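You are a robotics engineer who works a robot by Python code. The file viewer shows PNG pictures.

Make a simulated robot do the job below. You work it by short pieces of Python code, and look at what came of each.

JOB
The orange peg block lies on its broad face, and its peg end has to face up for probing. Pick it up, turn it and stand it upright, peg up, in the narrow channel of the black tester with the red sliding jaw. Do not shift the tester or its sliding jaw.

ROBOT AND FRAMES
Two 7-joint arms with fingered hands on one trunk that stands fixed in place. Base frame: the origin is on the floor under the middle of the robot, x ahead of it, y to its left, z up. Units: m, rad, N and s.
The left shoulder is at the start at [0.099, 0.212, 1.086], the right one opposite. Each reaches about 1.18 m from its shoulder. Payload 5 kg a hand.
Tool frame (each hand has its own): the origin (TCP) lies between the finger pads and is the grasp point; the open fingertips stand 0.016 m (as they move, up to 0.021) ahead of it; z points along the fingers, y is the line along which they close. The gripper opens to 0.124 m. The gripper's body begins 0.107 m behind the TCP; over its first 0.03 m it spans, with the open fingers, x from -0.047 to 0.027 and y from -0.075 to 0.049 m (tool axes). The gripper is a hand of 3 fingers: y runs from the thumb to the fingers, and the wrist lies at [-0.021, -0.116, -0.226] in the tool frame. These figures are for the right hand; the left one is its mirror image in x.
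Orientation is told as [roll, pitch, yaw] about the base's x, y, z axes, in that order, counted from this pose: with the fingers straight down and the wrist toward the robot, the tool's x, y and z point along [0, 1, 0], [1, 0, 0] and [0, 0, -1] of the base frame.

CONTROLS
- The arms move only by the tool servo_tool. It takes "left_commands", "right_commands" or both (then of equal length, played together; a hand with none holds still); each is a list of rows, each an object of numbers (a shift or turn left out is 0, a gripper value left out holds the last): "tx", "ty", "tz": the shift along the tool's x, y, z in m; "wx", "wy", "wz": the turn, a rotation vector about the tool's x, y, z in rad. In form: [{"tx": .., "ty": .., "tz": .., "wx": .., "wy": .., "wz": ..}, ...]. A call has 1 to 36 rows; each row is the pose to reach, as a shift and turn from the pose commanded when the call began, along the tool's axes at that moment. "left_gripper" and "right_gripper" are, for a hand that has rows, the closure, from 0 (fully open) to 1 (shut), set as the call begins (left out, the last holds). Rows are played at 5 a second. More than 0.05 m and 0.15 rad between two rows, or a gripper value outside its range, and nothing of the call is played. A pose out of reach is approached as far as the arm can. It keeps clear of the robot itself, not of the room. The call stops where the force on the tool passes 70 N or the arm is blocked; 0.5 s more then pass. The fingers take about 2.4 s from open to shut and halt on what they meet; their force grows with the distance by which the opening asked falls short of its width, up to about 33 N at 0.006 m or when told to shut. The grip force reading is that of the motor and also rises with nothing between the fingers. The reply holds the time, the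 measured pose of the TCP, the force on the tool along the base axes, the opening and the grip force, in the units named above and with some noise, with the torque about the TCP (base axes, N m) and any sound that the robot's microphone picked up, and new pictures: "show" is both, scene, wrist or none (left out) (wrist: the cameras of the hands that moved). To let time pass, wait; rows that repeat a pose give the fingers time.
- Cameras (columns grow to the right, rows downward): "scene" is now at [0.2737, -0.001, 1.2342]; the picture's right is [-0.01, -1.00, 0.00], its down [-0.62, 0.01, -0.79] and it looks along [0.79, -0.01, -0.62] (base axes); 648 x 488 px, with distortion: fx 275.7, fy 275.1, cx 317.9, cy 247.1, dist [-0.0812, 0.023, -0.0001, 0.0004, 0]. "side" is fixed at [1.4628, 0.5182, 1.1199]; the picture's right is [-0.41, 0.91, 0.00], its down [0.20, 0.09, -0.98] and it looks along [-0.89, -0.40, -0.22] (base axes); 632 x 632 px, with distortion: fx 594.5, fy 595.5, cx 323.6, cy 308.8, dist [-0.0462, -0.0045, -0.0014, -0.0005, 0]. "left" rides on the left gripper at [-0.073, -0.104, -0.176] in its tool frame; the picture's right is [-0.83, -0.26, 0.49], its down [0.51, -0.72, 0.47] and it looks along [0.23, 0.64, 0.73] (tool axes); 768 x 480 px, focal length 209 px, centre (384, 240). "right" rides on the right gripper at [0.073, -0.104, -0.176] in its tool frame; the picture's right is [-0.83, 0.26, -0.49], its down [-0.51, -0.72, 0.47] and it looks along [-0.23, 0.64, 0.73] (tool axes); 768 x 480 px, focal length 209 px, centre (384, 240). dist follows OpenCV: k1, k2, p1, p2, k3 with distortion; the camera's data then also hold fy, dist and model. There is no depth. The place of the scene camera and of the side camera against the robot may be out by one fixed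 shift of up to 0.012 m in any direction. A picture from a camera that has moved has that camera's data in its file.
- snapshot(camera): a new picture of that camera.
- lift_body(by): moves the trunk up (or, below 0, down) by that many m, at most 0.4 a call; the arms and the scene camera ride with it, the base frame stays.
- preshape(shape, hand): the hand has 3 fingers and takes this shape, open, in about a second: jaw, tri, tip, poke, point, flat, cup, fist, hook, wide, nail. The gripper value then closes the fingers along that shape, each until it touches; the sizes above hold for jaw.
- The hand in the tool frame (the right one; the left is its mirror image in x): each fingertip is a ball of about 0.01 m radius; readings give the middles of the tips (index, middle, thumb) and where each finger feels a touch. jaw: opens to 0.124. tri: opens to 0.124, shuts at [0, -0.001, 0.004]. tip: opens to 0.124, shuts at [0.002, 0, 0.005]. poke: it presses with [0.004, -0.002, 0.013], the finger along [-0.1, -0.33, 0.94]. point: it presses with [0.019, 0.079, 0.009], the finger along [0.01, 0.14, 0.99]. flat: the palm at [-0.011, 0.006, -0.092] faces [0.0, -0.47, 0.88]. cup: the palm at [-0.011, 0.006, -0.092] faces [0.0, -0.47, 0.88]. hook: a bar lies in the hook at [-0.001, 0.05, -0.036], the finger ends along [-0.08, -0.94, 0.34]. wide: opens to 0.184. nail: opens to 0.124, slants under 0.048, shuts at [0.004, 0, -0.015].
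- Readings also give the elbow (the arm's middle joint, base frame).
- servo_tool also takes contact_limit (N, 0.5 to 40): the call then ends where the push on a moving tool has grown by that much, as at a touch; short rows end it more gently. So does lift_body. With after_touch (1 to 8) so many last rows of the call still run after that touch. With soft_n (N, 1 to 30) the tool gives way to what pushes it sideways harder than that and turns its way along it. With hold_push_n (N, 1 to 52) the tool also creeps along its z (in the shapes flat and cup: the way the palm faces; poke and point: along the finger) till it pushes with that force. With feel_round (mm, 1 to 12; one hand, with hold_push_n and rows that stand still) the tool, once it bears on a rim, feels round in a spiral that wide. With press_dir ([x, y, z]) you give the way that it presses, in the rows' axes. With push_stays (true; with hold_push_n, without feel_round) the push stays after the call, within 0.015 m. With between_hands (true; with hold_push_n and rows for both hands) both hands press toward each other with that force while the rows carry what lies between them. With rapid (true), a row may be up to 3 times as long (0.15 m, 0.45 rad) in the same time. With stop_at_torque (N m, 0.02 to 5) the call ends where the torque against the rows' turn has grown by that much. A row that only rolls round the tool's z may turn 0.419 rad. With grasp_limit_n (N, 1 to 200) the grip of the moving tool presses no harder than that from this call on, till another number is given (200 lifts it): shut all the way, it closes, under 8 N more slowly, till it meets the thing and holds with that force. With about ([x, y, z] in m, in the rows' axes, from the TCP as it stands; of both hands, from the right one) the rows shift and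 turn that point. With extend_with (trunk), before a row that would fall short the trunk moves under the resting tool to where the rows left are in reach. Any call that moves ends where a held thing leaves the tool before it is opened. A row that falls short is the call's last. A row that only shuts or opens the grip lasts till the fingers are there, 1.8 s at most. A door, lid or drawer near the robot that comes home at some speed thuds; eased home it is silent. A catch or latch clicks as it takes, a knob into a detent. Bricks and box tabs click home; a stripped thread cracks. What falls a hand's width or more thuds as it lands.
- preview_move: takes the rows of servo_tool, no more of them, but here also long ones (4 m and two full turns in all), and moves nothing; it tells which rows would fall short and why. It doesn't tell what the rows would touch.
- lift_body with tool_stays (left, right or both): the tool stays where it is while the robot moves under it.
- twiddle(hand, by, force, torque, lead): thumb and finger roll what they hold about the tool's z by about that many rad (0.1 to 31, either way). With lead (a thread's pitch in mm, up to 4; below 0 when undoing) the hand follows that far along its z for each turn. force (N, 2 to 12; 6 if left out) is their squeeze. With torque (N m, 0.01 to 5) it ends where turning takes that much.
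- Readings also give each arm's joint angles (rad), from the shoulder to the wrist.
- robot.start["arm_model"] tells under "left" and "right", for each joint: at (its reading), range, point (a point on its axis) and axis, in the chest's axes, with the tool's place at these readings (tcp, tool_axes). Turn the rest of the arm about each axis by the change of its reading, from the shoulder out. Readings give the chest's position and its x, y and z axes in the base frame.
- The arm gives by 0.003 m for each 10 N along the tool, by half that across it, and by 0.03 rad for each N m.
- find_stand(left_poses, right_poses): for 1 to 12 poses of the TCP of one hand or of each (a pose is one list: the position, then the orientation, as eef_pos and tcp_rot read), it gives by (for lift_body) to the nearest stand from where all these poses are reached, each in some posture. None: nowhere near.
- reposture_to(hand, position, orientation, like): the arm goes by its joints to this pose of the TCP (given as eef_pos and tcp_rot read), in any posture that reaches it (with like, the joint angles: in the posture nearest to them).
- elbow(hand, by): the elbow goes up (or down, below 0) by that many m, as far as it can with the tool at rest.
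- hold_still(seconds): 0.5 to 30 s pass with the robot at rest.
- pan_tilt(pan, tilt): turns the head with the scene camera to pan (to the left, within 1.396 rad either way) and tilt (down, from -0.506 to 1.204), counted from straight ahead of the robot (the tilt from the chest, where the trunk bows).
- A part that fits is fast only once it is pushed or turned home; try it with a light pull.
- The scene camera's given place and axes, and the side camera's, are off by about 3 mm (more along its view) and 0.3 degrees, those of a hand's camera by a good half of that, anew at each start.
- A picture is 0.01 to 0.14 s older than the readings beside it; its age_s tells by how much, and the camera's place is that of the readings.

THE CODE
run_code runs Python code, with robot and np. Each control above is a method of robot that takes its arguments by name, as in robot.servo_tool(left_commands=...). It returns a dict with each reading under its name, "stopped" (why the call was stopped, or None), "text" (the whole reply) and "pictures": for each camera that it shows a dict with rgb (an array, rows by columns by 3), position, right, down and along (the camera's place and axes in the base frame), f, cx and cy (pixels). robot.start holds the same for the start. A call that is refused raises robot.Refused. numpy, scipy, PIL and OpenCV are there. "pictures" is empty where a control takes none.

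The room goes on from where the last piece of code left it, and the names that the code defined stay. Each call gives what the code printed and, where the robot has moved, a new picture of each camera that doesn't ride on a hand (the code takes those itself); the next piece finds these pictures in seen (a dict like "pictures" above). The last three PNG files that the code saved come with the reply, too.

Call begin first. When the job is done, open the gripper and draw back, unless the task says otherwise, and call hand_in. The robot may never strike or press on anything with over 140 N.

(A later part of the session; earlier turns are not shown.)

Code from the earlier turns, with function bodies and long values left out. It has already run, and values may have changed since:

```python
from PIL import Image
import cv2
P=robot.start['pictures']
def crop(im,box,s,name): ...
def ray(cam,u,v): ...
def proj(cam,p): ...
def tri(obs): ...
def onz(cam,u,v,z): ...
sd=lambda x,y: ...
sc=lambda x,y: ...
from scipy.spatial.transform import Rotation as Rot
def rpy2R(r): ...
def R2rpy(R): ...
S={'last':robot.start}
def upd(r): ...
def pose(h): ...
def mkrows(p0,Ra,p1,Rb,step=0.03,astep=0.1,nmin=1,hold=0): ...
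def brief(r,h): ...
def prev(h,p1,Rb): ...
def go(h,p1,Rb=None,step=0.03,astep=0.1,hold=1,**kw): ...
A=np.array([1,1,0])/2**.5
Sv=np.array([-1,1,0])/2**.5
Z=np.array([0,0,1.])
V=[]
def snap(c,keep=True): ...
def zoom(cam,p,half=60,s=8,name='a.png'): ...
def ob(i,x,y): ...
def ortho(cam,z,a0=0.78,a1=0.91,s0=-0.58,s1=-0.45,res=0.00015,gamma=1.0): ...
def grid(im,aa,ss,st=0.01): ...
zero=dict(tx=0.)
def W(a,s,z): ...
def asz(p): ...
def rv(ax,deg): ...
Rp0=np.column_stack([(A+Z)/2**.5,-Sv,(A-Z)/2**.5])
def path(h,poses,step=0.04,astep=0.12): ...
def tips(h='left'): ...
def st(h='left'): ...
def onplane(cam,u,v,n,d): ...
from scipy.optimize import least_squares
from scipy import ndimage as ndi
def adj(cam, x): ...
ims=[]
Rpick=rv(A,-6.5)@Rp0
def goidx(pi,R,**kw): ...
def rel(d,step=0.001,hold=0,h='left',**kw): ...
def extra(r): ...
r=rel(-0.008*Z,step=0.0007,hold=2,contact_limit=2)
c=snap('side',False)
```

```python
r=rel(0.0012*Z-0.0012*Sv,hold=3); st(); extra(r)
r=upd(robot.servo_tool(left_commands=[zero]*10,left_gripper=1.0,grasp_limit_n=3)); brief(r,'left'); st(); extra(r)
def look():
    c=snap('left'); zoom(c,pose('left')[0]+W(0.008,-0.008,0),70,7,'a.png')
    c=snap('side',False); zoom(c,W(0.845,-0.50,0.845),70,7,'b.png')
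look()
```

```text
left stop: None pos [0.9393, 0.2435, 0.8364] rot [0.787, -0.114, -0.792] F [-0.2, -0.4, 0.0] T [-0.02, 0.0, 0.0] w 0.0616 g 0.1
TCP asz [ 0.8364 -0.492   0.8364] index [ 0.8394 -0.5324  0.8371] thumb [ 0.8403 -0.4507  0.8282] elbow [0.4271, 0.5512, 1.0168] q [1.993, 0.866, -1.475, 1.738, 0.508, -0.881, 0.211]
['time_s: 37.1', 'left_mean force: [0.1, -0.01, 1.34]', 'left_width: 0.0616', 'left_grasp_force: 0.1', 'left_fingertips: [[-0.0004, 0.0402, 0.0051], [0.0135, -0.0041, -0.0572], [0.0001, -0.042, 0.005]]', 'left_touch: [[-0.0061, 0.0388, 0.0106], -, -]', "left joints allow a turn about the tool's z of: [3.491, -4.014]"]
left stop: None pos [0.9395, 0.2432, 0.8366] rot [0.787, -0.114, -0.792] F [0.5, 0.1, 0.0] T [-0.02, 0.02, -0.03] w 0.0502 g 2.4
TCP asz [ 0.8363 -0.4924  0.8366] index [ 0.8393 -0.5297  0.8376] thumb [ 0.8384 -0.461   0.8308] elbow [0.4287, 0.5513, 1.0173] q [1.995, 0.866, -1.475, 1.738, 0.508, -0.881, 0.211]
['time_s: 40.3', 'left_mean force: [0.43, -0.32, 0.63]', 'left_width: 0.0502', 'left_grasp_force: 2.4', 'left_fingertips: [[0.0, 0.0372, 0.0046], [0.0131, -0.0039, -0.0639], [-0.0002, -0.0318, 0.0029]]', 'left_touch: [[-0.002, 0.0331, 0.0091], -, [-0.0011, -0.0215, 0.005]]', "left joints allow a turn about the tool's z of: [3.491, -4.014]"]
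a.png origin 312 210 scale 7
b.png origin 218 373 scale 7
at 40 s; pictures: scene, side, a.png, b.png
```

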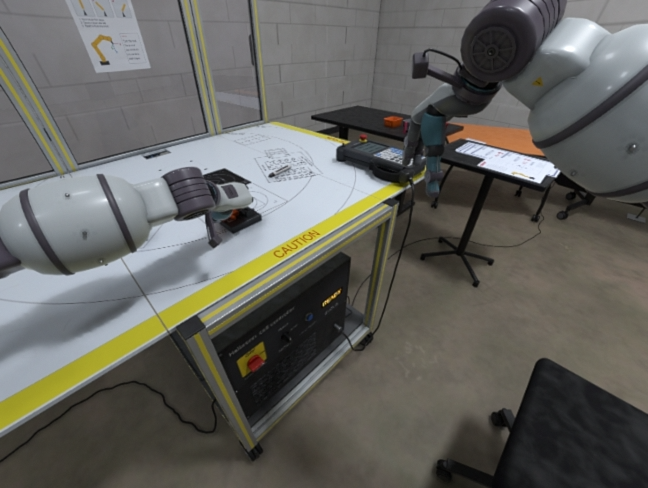

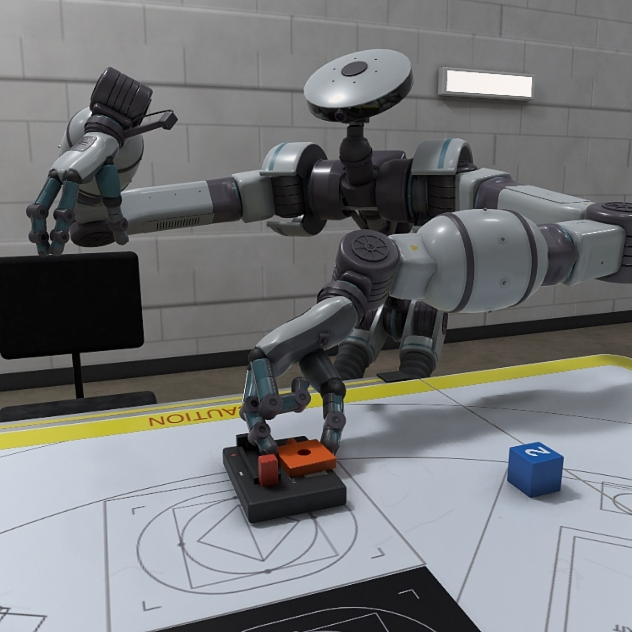

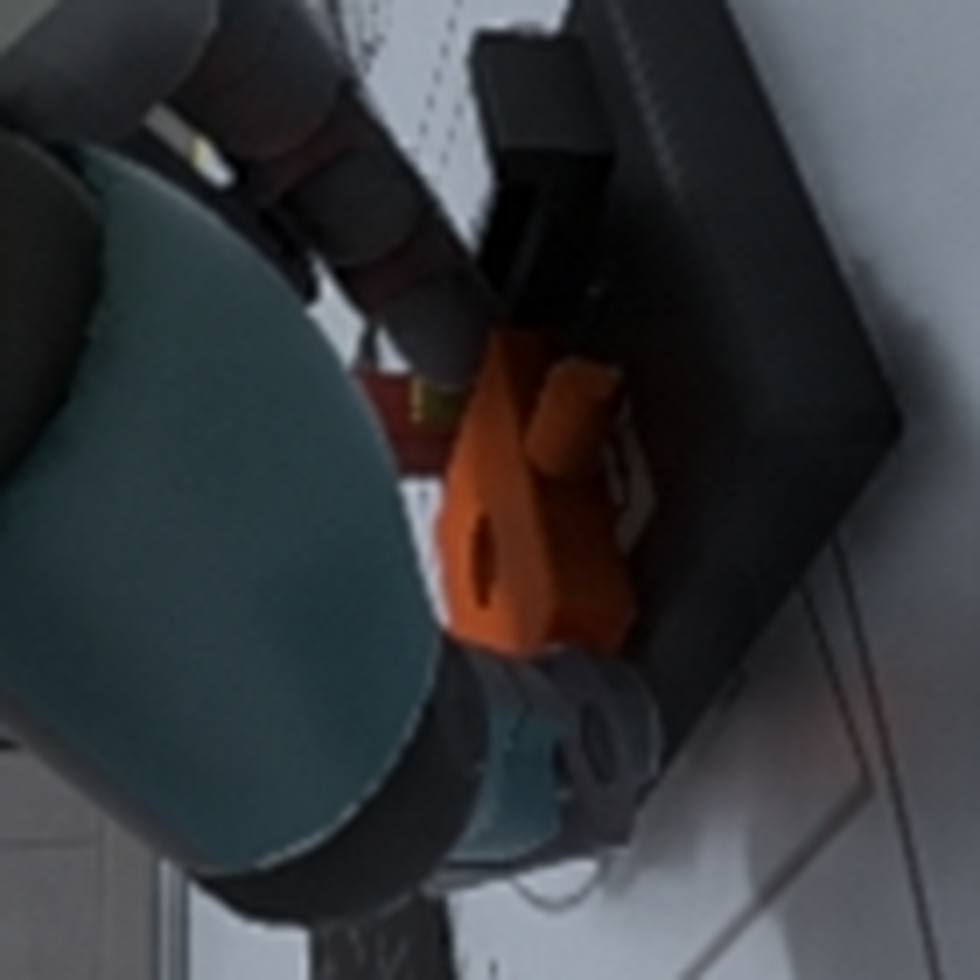

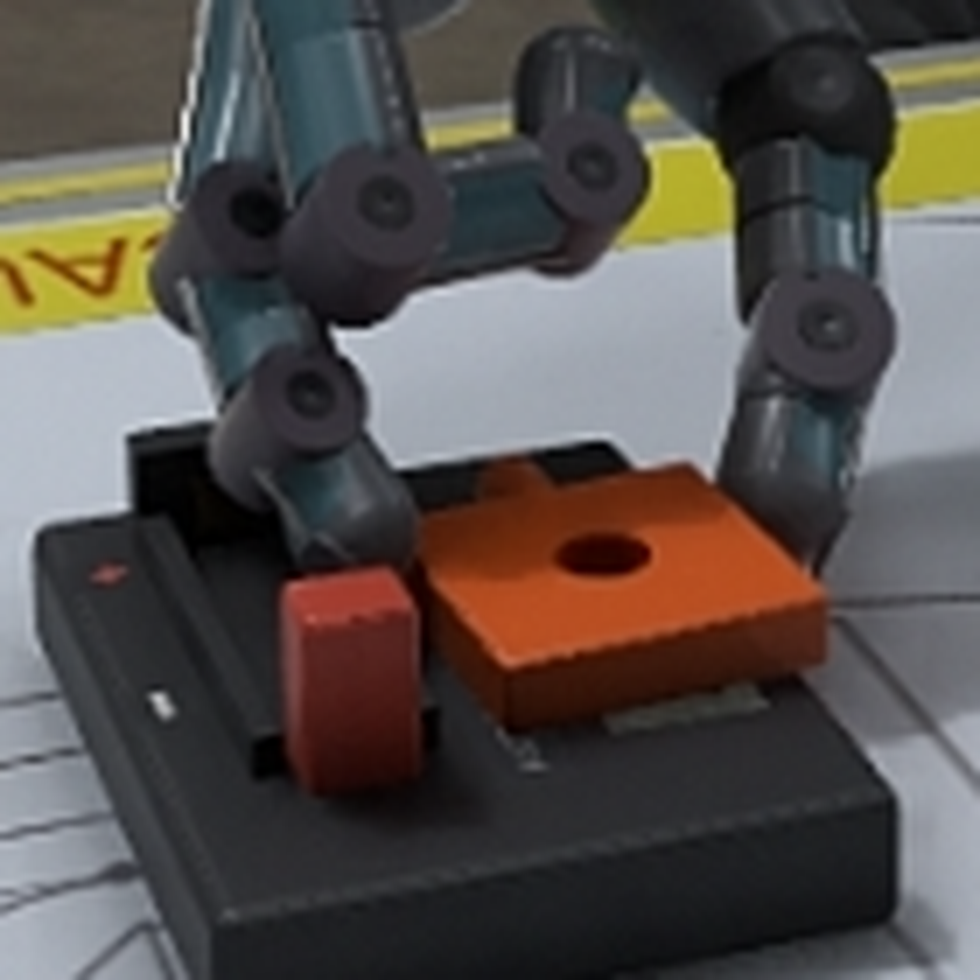

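```python
def avgsnap(c,n=3):
    ps=[snap(c,False) for _ in range(n)]; q=dict(ps[-1]); q['rgb']=np.mean([p['rgb'] for p in ps],0).round().astype(np.uint8); return q
def shift2(im0,im1,u,v,hw=7):
    g0=cv2.cvtColor(im0,cv2.COLOR_RGB2GRAY).astype(np.float32); g1=cv2.cvtColor(im1,cv2.COLOR_RGB2GRAY).astype(np.float32)
    g0=ndi.gaussian_filter(g0,0.7); g1=ndi.gaussian_filter(g1,0.7)
    yy,xx=np.mgrid[v-hw:v+hw+1,u-hw:u+hw+1]; t=g0[yy,xx]; t=(t-t.mean())/t.std()
    def f(d):
        w=ndi.map_coordinates(g1,[yy+d[1],xx+d[0]],order=1); return ((w-w.mean())/w.std()-t).ravel()
    best=min(((np.sum(f([dx,dy])**2),dx,dy) for dx in range(-4,5) for dy in range(-3,4)))
    r=least_squares(f,[best[1]+.01,best[2]+.01],diff_step=None,x_scale=1); return r.x,np.mean(r.fun**2)
FE={'far-right bottom':(248,521,0.80,6),'far-left bottom':(343,503,0.80,6),'near-right top':(222,449,0.82,5),'minus':(239,473,0.8237,4),'plus':(231,455,0.8237,3),'red jaw':(264,480,0.835,9),'cube':(535,470,0.82,28),'table dot':(268,571,0.8,6)}
def tester_shift(c=None):
    c=c or avgsnap('side')
    for n,(u,v,z,hw) in FE.items():
        d,e=shift2(P['side']['rgb'],c['rgb'],u,v,hw)
        print(f'{n:18s} px',d.round(2),'mm a,s',(asz(onz(c,u+d[0],v+d[1],z)-onz(c,u,v,z))[:2]*1000).round(1),'res %.2f'%e)
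tester_shift()
p,R=pose('left'); print(S['last'].get('left_touch'))
for t in S['last']['left_touch']:
    try: print(asz(p+R@np.array(t,float)))
    except Exception as e: print(t)
```

```text
far-right bottom   px [ 3.13 -0.88] mm a,s [-0.4  3.2] res 0.06
far-left bottom    px [1.69 0.25] mm a,s [1.  1.4] res 0.02
near-right top     px [ 2.01 -0.27] mm a,s [0.1 2.3] res 0.00
minus              px [ 2.09 -0.34] mm a,s [0.  2.2] res 0.01
plus               px [ 2.41 -0.3 ] mm a,s [0.2 2.6] res 0.02
red jaw            px [ 2.16 -0.35] mm a,s [0.1 2.1] res 0.01
cube               px [0.02 0.02] mm a,s [ 0. -0.] res 0.01
table dot          px [ 0.02 -0.01] mm a,s [-0.  0.] res 0.00
[[-0.002, 0.0331, 0.0091], None, [-0.0011, -0.0215, 0.005]]
[ 0.8411 -0.5262  0.8326]
None
[ 0.8392 -0.4715  0.8299]
at 40 s; pictures: none, as the robot has not moved
```

```python
def touches():
    p,R=pose('left'); print('touch',[None if t is None else asz(p+R@np.array(t,float)) for t in (S['last'].get('left_touch') or [])])
_upd=upd
def upd(r):
    if 'left_eef_pos' in r: S['last']={**S['last'],'left_touch':None}
    return _upd(r)
r=rel(0.003*Z,step=0.0006,hold=5); st(); extra(r); touches(); look()
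```

```text
left stop: None pos [0.9395, 0.2439, 0.8397] rot [0.787, -0.114, -0.792] F [-0.4, 0.3, 1.1] T [-0.01, -0.04, 0.0] w 0.0482 g 2.9
TCP asz [ 0.8368 -0.4919  0.8397] index [ 0.8404 -0.5284  0.8403] thumb [ 0.8389 -0.4615  0.8334] elbow [0.4304, 0.5541, 1.0235] q [1.998, 0.866, -1.473, 1.74, 0.513, -0.885, 0.208]
['time_s: 42.6', 'left_mean force: [-0.2, 0.22, 0.84]', 'left_width: 0.0482', 'left_grasp_force: 2.9', 'left_fingertips: [[0.0002, 0.0363, 0.0052], [0.0131, -0.0039, -0.0639], [-0.0006, -0.0309, 0.0033]]', 'left_touch: [[-0.0036, 0.0305, 0.0101], -, [-0.0006, -0.0222, 0.005]]', "left joints allow a turn about the tool's z of: [3.491, -4.014]"]
touch [array([ 0.8412, -0.5233,  0.8336]), None, array([ 0.8401, -0.4703,  0.8332])]
a.png origin 309 210 scale 7
b.png origin 218 373 scale 7
at 43 s; pictures: scene, side, a.png, b.png
```

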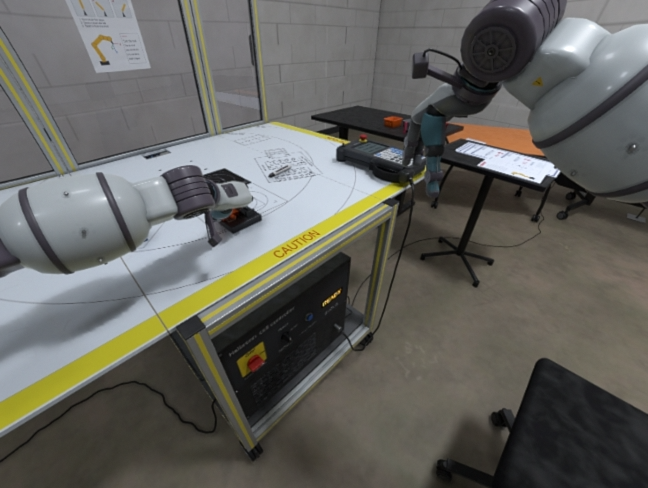

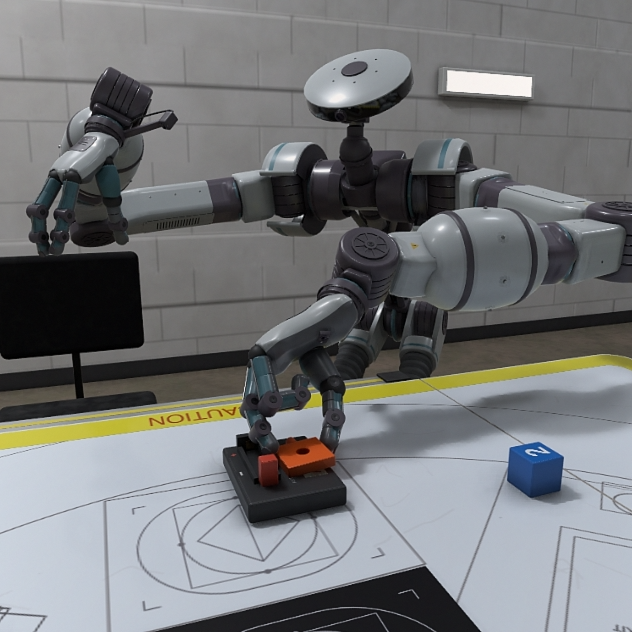

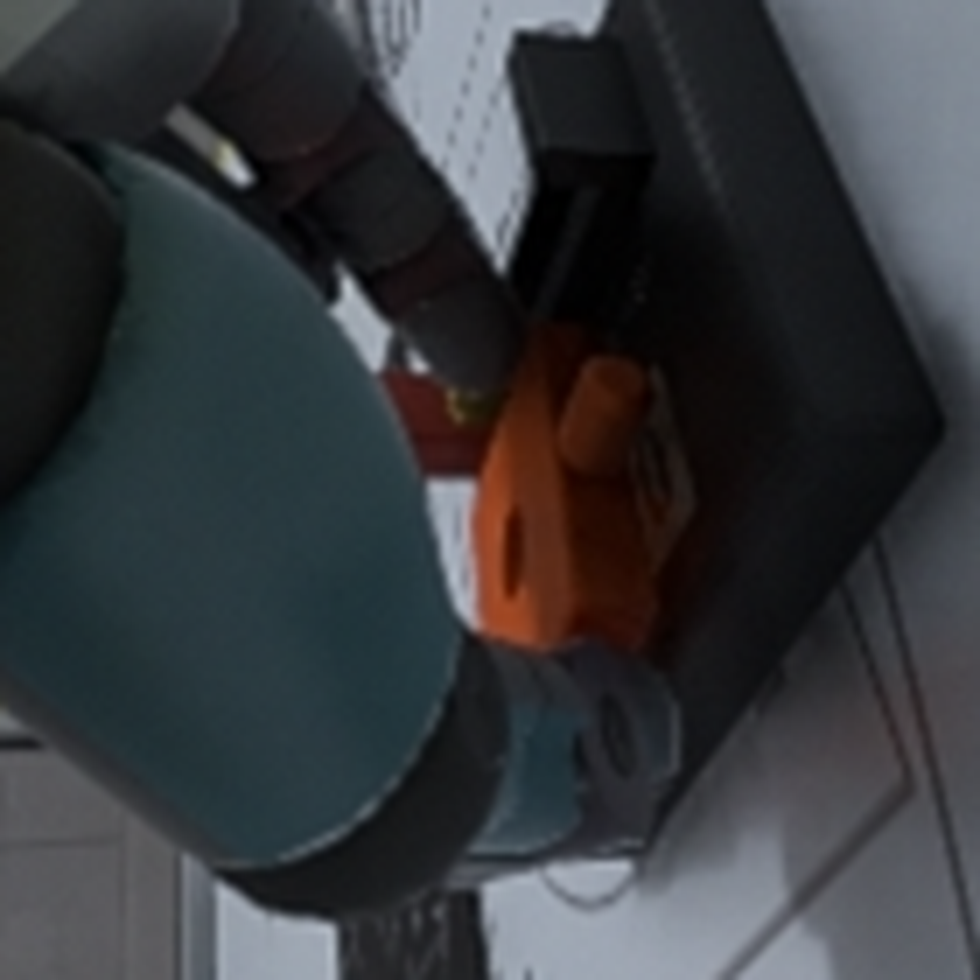

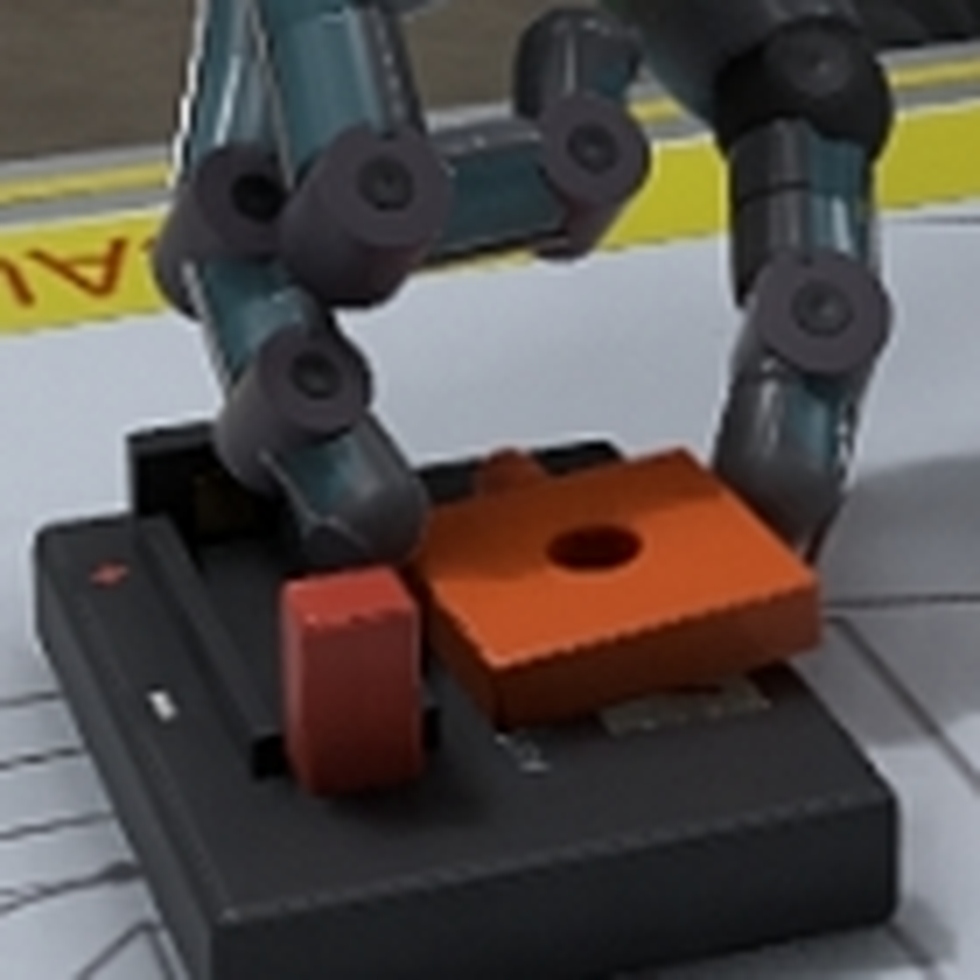

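```python
r=rel(0.008*Z,step=0.001,hold=2,left_gripper=0.47); st(); extra(r); touches()
r=rel(0.05*Z,step=0.008,hold=2); st()
tester_shift(); 
c=snap('side',False); zoom(c,W(0.845,-0.50,0.845),70,7,'b.png')
```

```text
left stop: None pos [0.9391, 0.2453, 0.8474] rot [0.787, -0.114, -0.792] F [-0.5, 0.3, -0.4] T [-0.02, -0.04, 0.01] w 0.0651 g 0.2
TCP asz [ 0.8375 -0.4906  0.8474] index [ 0.84   -0.5336  0.8488] thumb [ 0.8406 -0.4471  0.84  ] elbow [0.4292, 0.554, 1.0255] q [2.005, 0.867, -1.47, 1.742, 0.527, -0.892, 0.197]
['time_s: 46.0', 'left_mean force: [0.38, 0.33, -0.24]', 'left_width: 0.0651', 'left_grasp_force: 0.2', 'left_fingertips: [[-0.0005, 0.0429, 0.0045], [0.0132, -0.0045, -0.0569], [0.0003, -0.0441, 0.0037]]', "left joints allow a turn about the tool's z of: [3.491, -4.014]"]
touch []
left stop: None pos [0.9398, 0.2443, 0.8971] rot [0.787, -0.114, -0.792] F [0.0, 0.3, -0.3] T [0.0, -0.01, 0.0] w 0.0653 g 0.1
TCP asz [ 0.8373 -0.4918  0.8971] index [ 0.8398 -0.5348  0.8985] thumb [ 0.8404 -0.4483  0.8897] elbow [0.4326, 0.5567, 1.0501] q [2.075, 0.871, -1.457, 1.752, 0.614, -0.93, 0.145]
far-right bottom   px [ 3.18 -0.89] mm a,s [-0.4  3.2] res 0.06
far-left bottom    px [1.71 0.25] mm a,s [1.  1.4] res 0.02
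near-right top     px [ 2.05 -0.28] mm a,s [0.1 2.3] res 0.00
minus              px [ 2.12 -0.37] mm a,s [-0.   2.2] res 0.01
plus               px [ 2.43 -0.29] mm a,s [0.2 2.6] res 0.02
red jaw            px [ 2.15 -0.36] mm a,s [0.  2.1] res 0.01
cube               px [-0.03 -0.05] mm a,s [-0.1  0. ] res 0.01
table dot          px [0.01 0.  ] mm a,s [0. 0.] res 0.00
b.png origin 218 373 scale 7
at 48 s; pictures: scene, side, b.png
```

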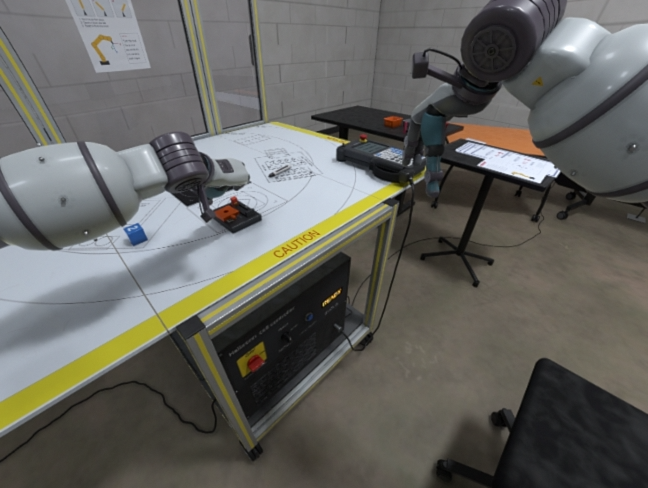

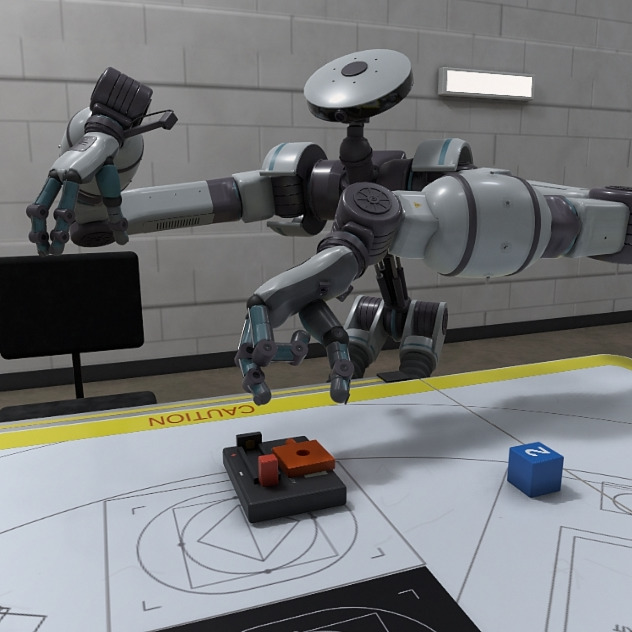

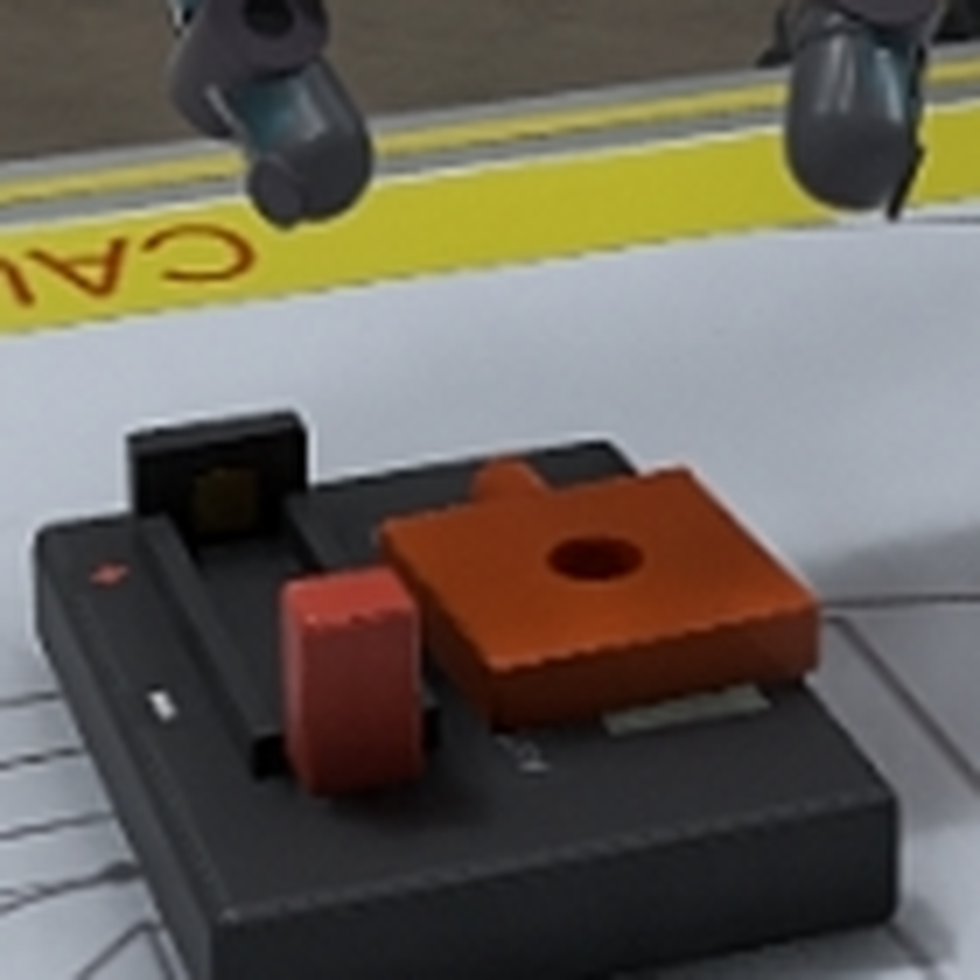

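```python
Rv=rpy2R([0,0,np.pi/4])
go('left',W(0.86,-0.47,0.93),Rv,hold=2)
r=upd(robot.preshape(shape='jaw',hand='left')); 
go('left',W(0.90,-0.45,0.90),Rv,hold=4); st(); print(S['last']['left_fingertips'])
c=snap('left')
def topview(c,name='a.png',z=0.8343):
    im,aa,ss=ortho(c,z,a0=0.76,a1=0.92,s0=-0.58,s1=-0.44,res=0.00015,gamma=0.7); Image.fromarray(grid(im,aa,ss)).save(name)
topview(c)
```

```text
left stop: None pos [0.9398, 0.2758, 0.9297] rot [-0.004, 0.001, 0.784] F [0.5, -0.4, 0.4] T [-0.02, -0.02, 0.01] w 0.0653 g 0.0
left stop: None pos [0.9539, 0.3164, 0.9005] rot [-0.002, -0.001, 0.784] F [-0.1, 0.2, 0.0] T [-0.01, 0.01, 0.0] w 0.1165 g 0.2
TCP asz [ 0.8982 -0.4508  0.9005] index [ 0.9693 -0.4589  0.8967] thumb [ 0.8257 -0.4504  0.8984] elbow [0.4915, 0.4794, 1.0174] q [1.995, 0.656, -1.127, 1.365, 0.695, -1.698, 1.295]
[[-0.008, 0.0711, 0.0039], [0.0161, 0.0721, 0.0053], [0.0003, -0.0725, 0.002]]
at 55 s; pictures: scene, side, a.png
```

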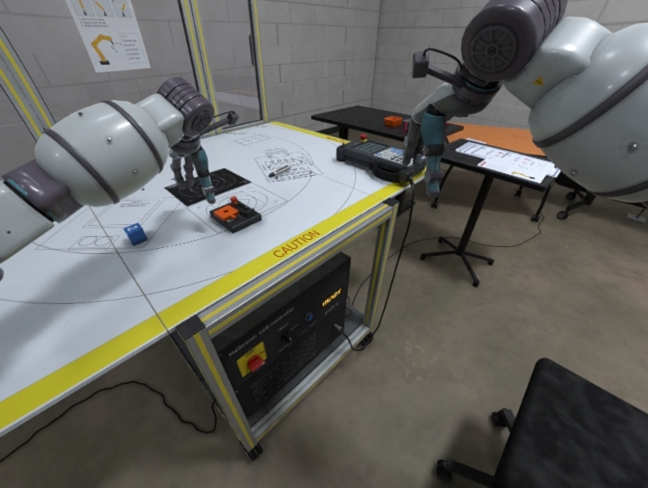

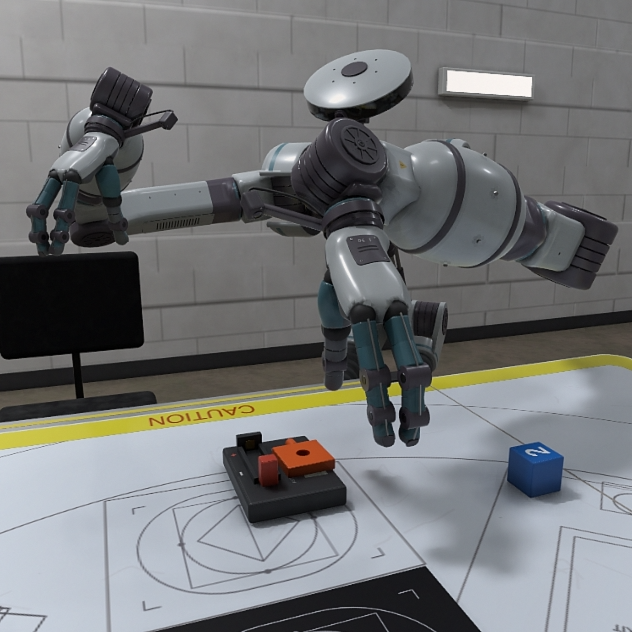

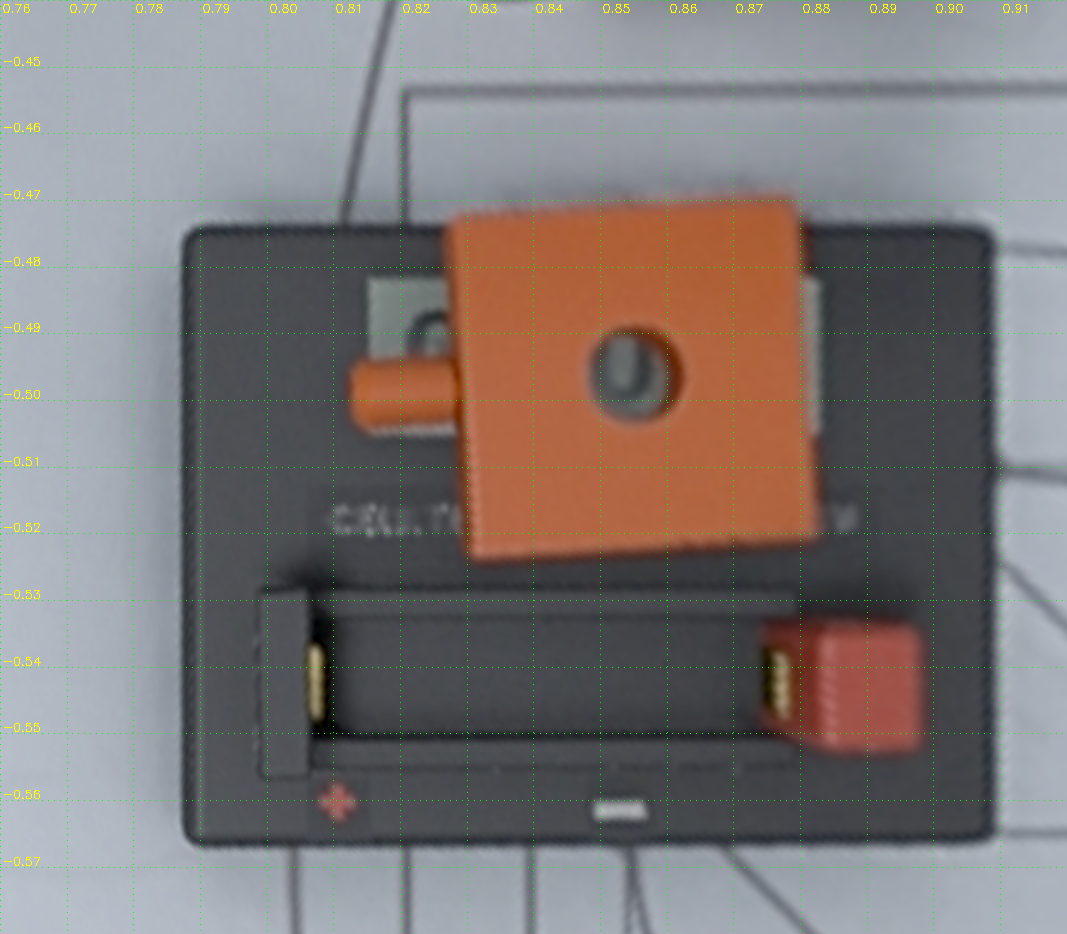

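```python
def pushpose(ca,cs,psi,d,z):
    R=rv(Z,psi)@Rv; p=W(ca,cs,0)+R@np.array([-0.004,d-0.0715,0]); p[2]=z; return p,R
def fine(p,R,tol=0.0006,n=3,step=0.002,**kw):
    for i in range(n):
        q,Rq=pose('left')
        if np.linalg.norm(q-p)<tol and Rot.from_matrix(Rq.T@R).magnitude()<0.01: break
        r=go('left',p,R,step=step,hold=3,**kw)
        if r['stopped']: return r
p,R=pushpose(0.8553,-0.4962,3.7,0.041,0.885); go('left',p,R,hold=3)
p,R=pushpose(0.8553,-0.4962,3.7,0.041,0.852); go('left',p,R,step=0.006,hold=3,contact_limit=2); st()
p,R=pushpose(0.8553,-0.4962,3.7,0.041,0.844); go('left',p,R,step=0.002,hold=3,contact_limit=1.2); st(); print(asz(tips())); touches()
look()
```

```text
left stop: None pos [0.9403, 0.2312, 0.8856] rot [0.003, -0.001, 0.852] F [-0.3, 0.2, -0.6] T [0.01, -0.05, 0.03] w 0.1165 g 0.0
left stop: None pos [0.9374, 0.2266, 0.8508] rot [0.003, -0.001, 0.852] F [-0.9, 0.1, -0.2] T [-0.02, 0.02, -0.02] w 0.1165 g 0.1
TCP asz [ 0.8231 -0.5026  0.8508] index [ 0.8946 -0.5058  0.8469] thumb [ 0.7507 -0.5071  0.8487] elbow [0.5141, 0.4321, 0.9918] q [1.943, 0.55, -1.166, 1.405, 0.641, -1.785, 1.484]
left stop: None pos [0.9386, 0.2282, 0.8448] rot [-0.001, 0.008, 0.853] F [-0.2, -0.5, 0.2] T [-0.02, 0.02, 0.02] w 0.1165 g 0.1
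TCP asz [ 0.8251 -0.5023  0.8448] index [ 0.8965 -0.5055  0.8403] thumb [ 0.7527 -0.5069  0.8434] elbow [0.5123, 0.4362, 0.9868] q [1.934, 0.552, -1.161, 1.401, 0.641, -1.773, 1.484]
[[ 0.8965 -0.5055  0.8403]
 [ 0.8959 -0.4814  0.8389]
 [ 0.7527 -0.5069  0.8434]]
touch []
a.png origin 319 205 scale 7
b.png origin 218 373 scale 7
at 62 s; pictures: scene, side, a.png, b.png
```

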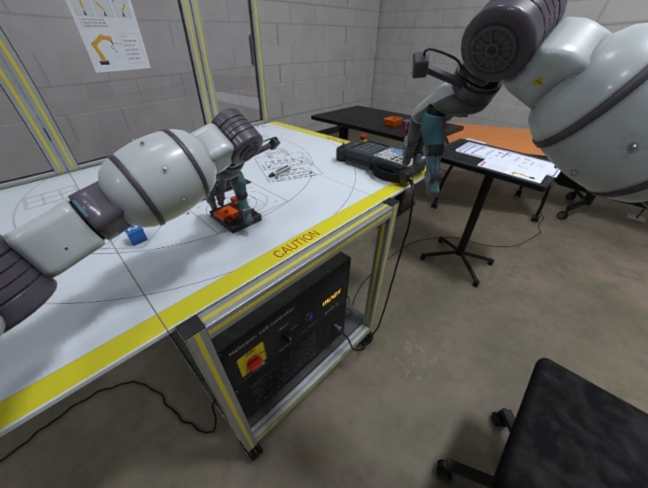

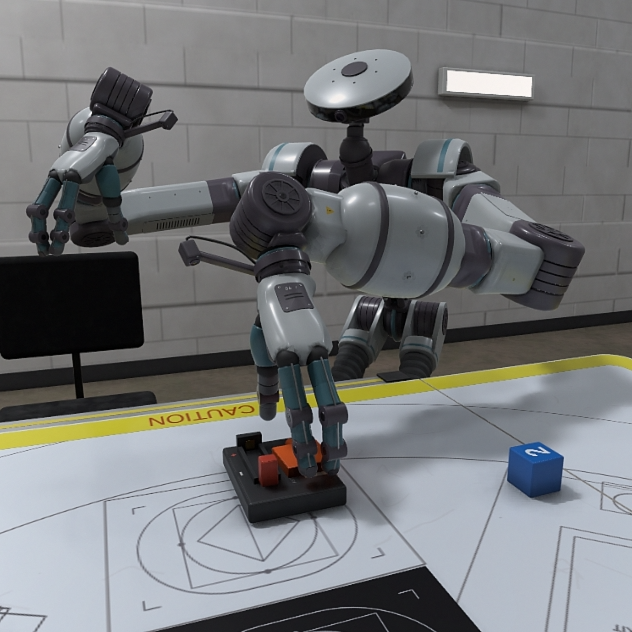

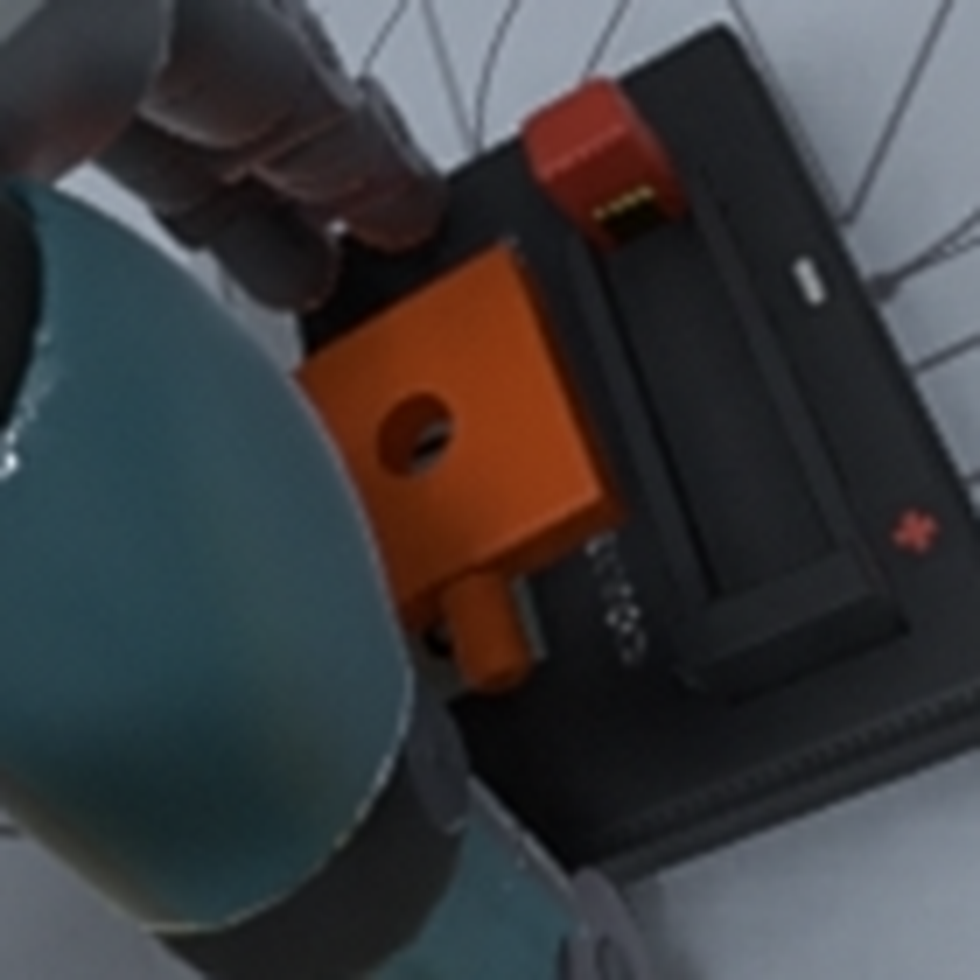

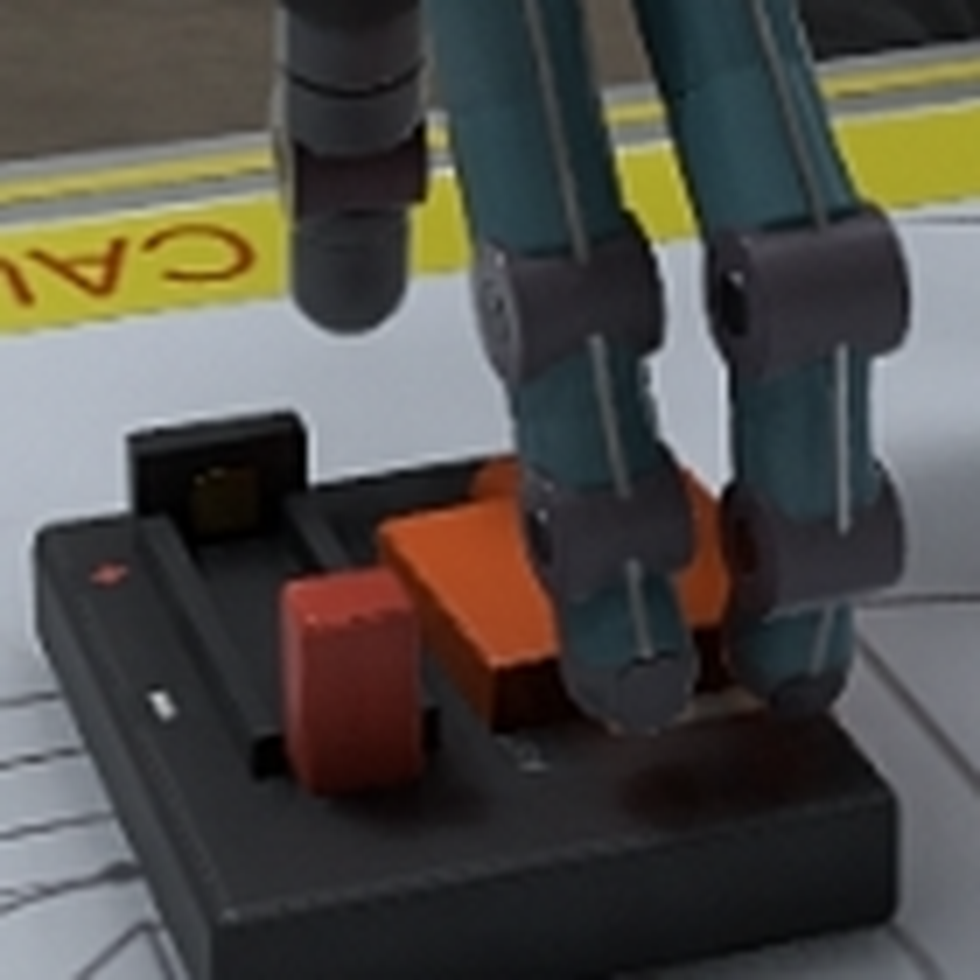

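```python
def pushpose(ca,cs,psi,d,ztip):
    R=rv(Z,psi)@rv(A,3)@Rv; T=np.array(S['last']['left_fingertips'])[:2].mean(0)
    mid=W(ca,cs,ztip)+d*(rv(Z,psi)@A); return mid-R@T,R
p,R=pushpose(0.8553,-0.4962,3.7,0.040,0.8368); r=go('left',p,R,step=0.001,astep=0.015,hold=3,contact_limit=1.2); print(asz(tips())); touches()
def arc(t):  # t 0..1
    psi0,psi1,L=3.7,-22,0.054
    tt=np.linspace(0,t,200); ps=np.radians(psi0+(psi1-psi0)*tt)
    return 0.8553-np.mean(np.cos(ps))*L*t, -0.4962-np.mean(np.sin(ps))*L*t, psi0+(psi1-psi0)*t
print(arc(1),arc(.5))
```

```text
left stop: None pos [0.9391, 0.2276, 0.841] rot [0.047, -0.003, 0.845] F [0.0, -0.2, 0.1] T [0.01, 0.01, 0.01] w 0.1165 g 0.2
[[ 0.8964 -0.5067  0.8369]
 [ 0.896  -0.4825  0.8367]
 [ 0.7526 -0.507   0.8388]]
touch []
(np.float64(0.8024374066247967), np.float64(-0.4876854629155845), -22.0) (np.float64(0.8283875853277315), np.float64(-0.4949190736271181), -9.149999999999999)
at 66 s; pictures: scene, side
```

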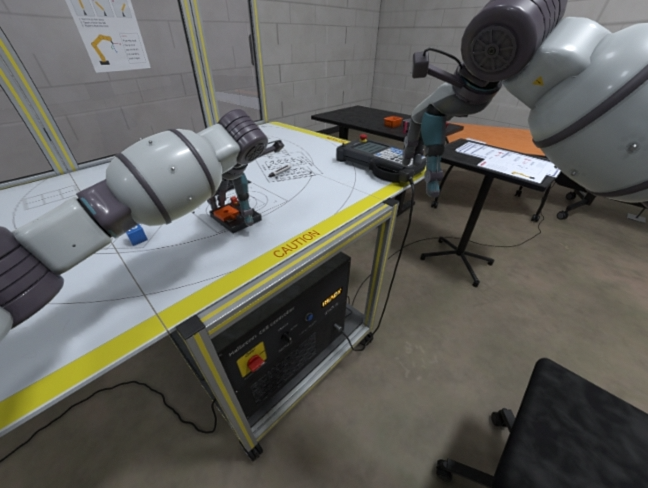

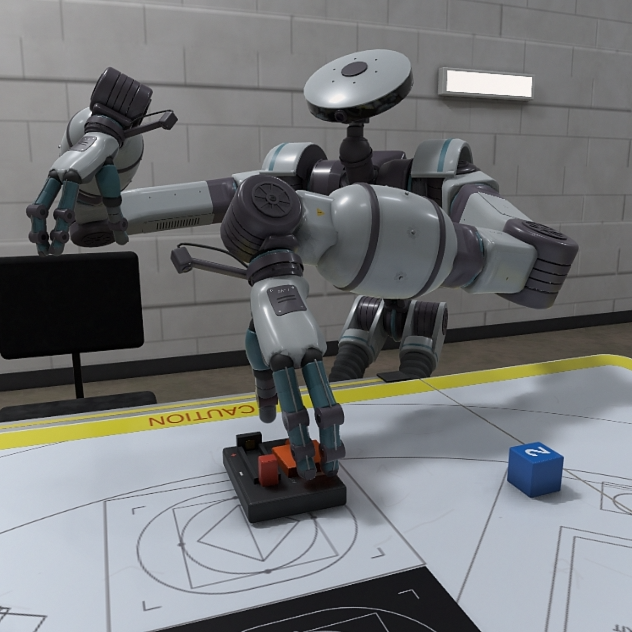

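```python
def run(poses,step=0.002,astep=0.02,hold=2,h='left',**kw):
    rows=path(h,poses,step,astep); rows+= [rows[-1]]*hold
    r=upd(robot.servo_tool(**{h+'_commands':rows},**kw)); brief(r,h); return r
D=0.0345
r=run([pushpose(*arc(t),D,0.8366) for t in np.linspace(0,0.3,5)],contact_limit=1.2); print(asz(tips())); touches(); extra(r); print(arc(0.3))
c=snap('left'); topview(c); tester_shift()
```

```text
left stop: None pos [0.9192, 0.2156, 0.8411] rot [0.055, -0.006, 0.713] F [-0.5, -0.2, 0.3] T [0.0, 0.0, -0.03] w 0.1165 g 0.1
[[ 0.8728 -0.5104  0.8372]
 [ 0.8755 -0.4864  0.8371]
 [ 0.7302 -0.4919  0.8387]]
touch []
['time_s: 71.7', 'left_mean force: [0.32, -0.52, -0.08]', 'left_width: 0.1165', 'left_grasp_force: 0.1', 'left_fingertips: [[-0.008, 0.0711, 0.0039], [0.0161, 0.0721, 0.0053], [0.0003, -0.0725, 0.002]]', "left joints allow a turn about the tool's z of: [2.967, -1.745]"]
(np.float64(0.8391124019564419), np.float64(-0.4961562082261742), -4.009999999999999)
far-right bottom   px [ 3.18 -0.89] mm a,s [-0.4  3.2] res 0.06
far-left bottom    px [ 1.7  -0.52] mm a,s [-0.3  2. ] res 0.10
near-right top     px [ 2.05 -0.28] mm a,s [0.1 2.3] res 0.00
minus              px [ 2.11 -0.38] mm a,s [-0.   2.2] res 0.01
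plus               px [ 2.42 -0.3 ] mm a,s [0.2 2.6] res 0.03
red jaw            px [ 2.18 -0.34] mm a,s [0.1 2.1] res 0.02
cube               px [-0.07 -0.1 ] mm a,s [-0.2  0.1] res 0.04
table dot          px [ 0.02 -0.01] mm a,s [-0.  0.] res 0.00
at 73 s; pictures: scene, side, a.png
```

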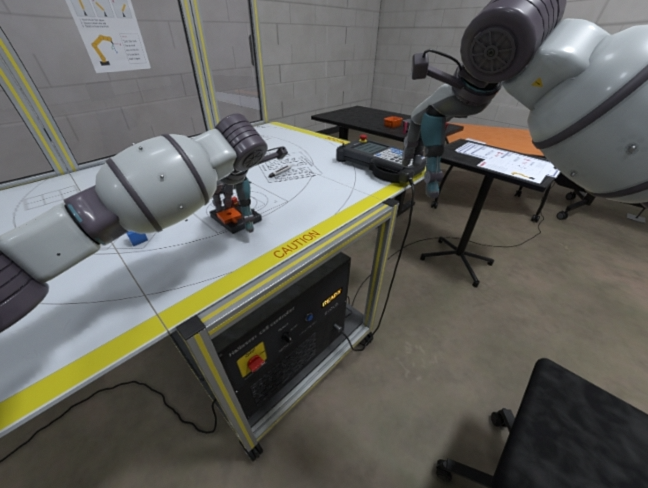

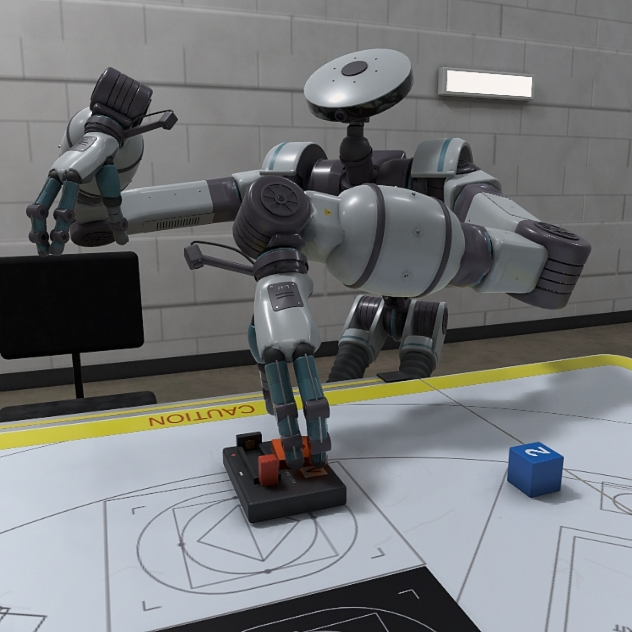

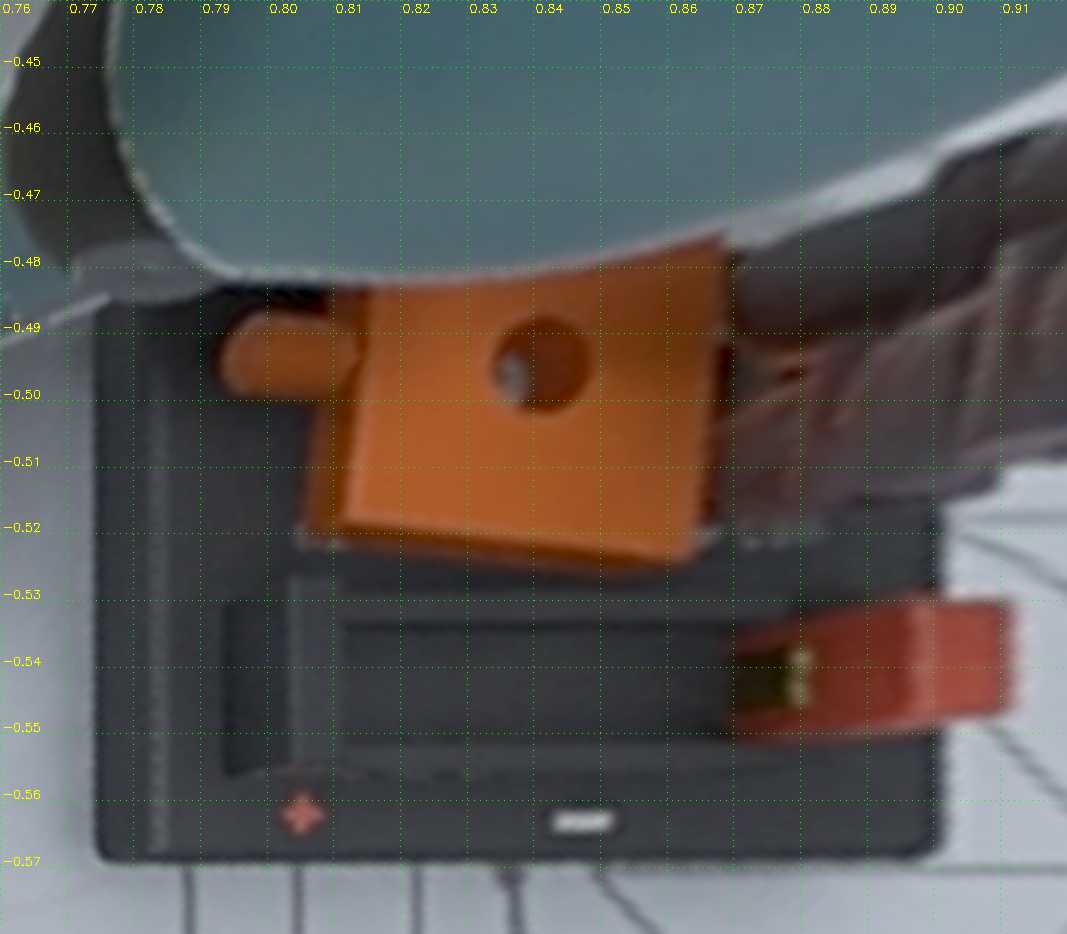

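```python
r=run([pushpose(*arc(t),D,0.8366) for t in np.linspace(0.35,0.65,5)],contact_limit=1.2); print(asz(tips())); touches(); print(arc(0.65))
c=snap('left'); topview(c,'b.png')
if not r['stopped']:
    r=run([pushpose(*arc(t),D,0.8366) for t in np.linspace(0.7,0.9,4)],contact_limit=1.2); print(asz(tips())); touches(); print(arc(0.9))
c=snap('left'); topview(c); tester_shift()
```

```text
left stop: None pos [0.8994, 0.2089, 0.8421] rot [0.059, 0.004, 0.563] F [-0.2, 0.0, -0.9] T [0.05, -0.03, 0.0] w 0.1165 g 0.0
[[ 0.8513 -0.5115  0.8375]
 [ 0.8576 -0.4882  0.8375]
 [ 0.7131 -0.4719  0.8404]]
touch []
(np.float64(0.8204406775974), np.float64(-0.4933631348389603), -13.005000000000003)
left stop: None pos [0.886, 0.2034, 0.8386] rot [0.047, 0.0, 0.446] F [0.0, 0.3, 0.2] T [0.05, -0.02, -0.03] w 0.1165 g 0.0
[[ 0.8348 -0.5137  0.8343]
 [ 0.8437 -0.4913  0.8341]
 [ 0.7021 -0.4582  0.8366]]
touch []
(np.float64(0.8074866840367265), np.float64(-0.4895951214984301), -19.43)
far-right bottom   px [ 3.19 -0.89] mm a,s [-0.4  3.2] res 0.06
far-left bottom    px [1.77 0.26] mm a,s [1.1 1.5] res 0.03
near-right top     px [ 2.05 -0.29] mm a,s [0.1 2.3] res 0.00
minus              px [ 2.13 -0.37] mm a,s [-0.   2.2] res 0.01
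plus               px [ 2.43 -0.29] mm a,s [0.2 2.6] res 0.02
red jaw            px [ 2.17 -0.37] mm a,s [0.  2.1] res 0.01
cube               px [ 0.01 -0.05] mm a,s [-0.1  0.1] res 0.01
table dot          px [ 0.05 -0.02] mm a,s [-0.  0.] res 0.00
at 83 s; pictures: scene, side, b.png, a.png
```

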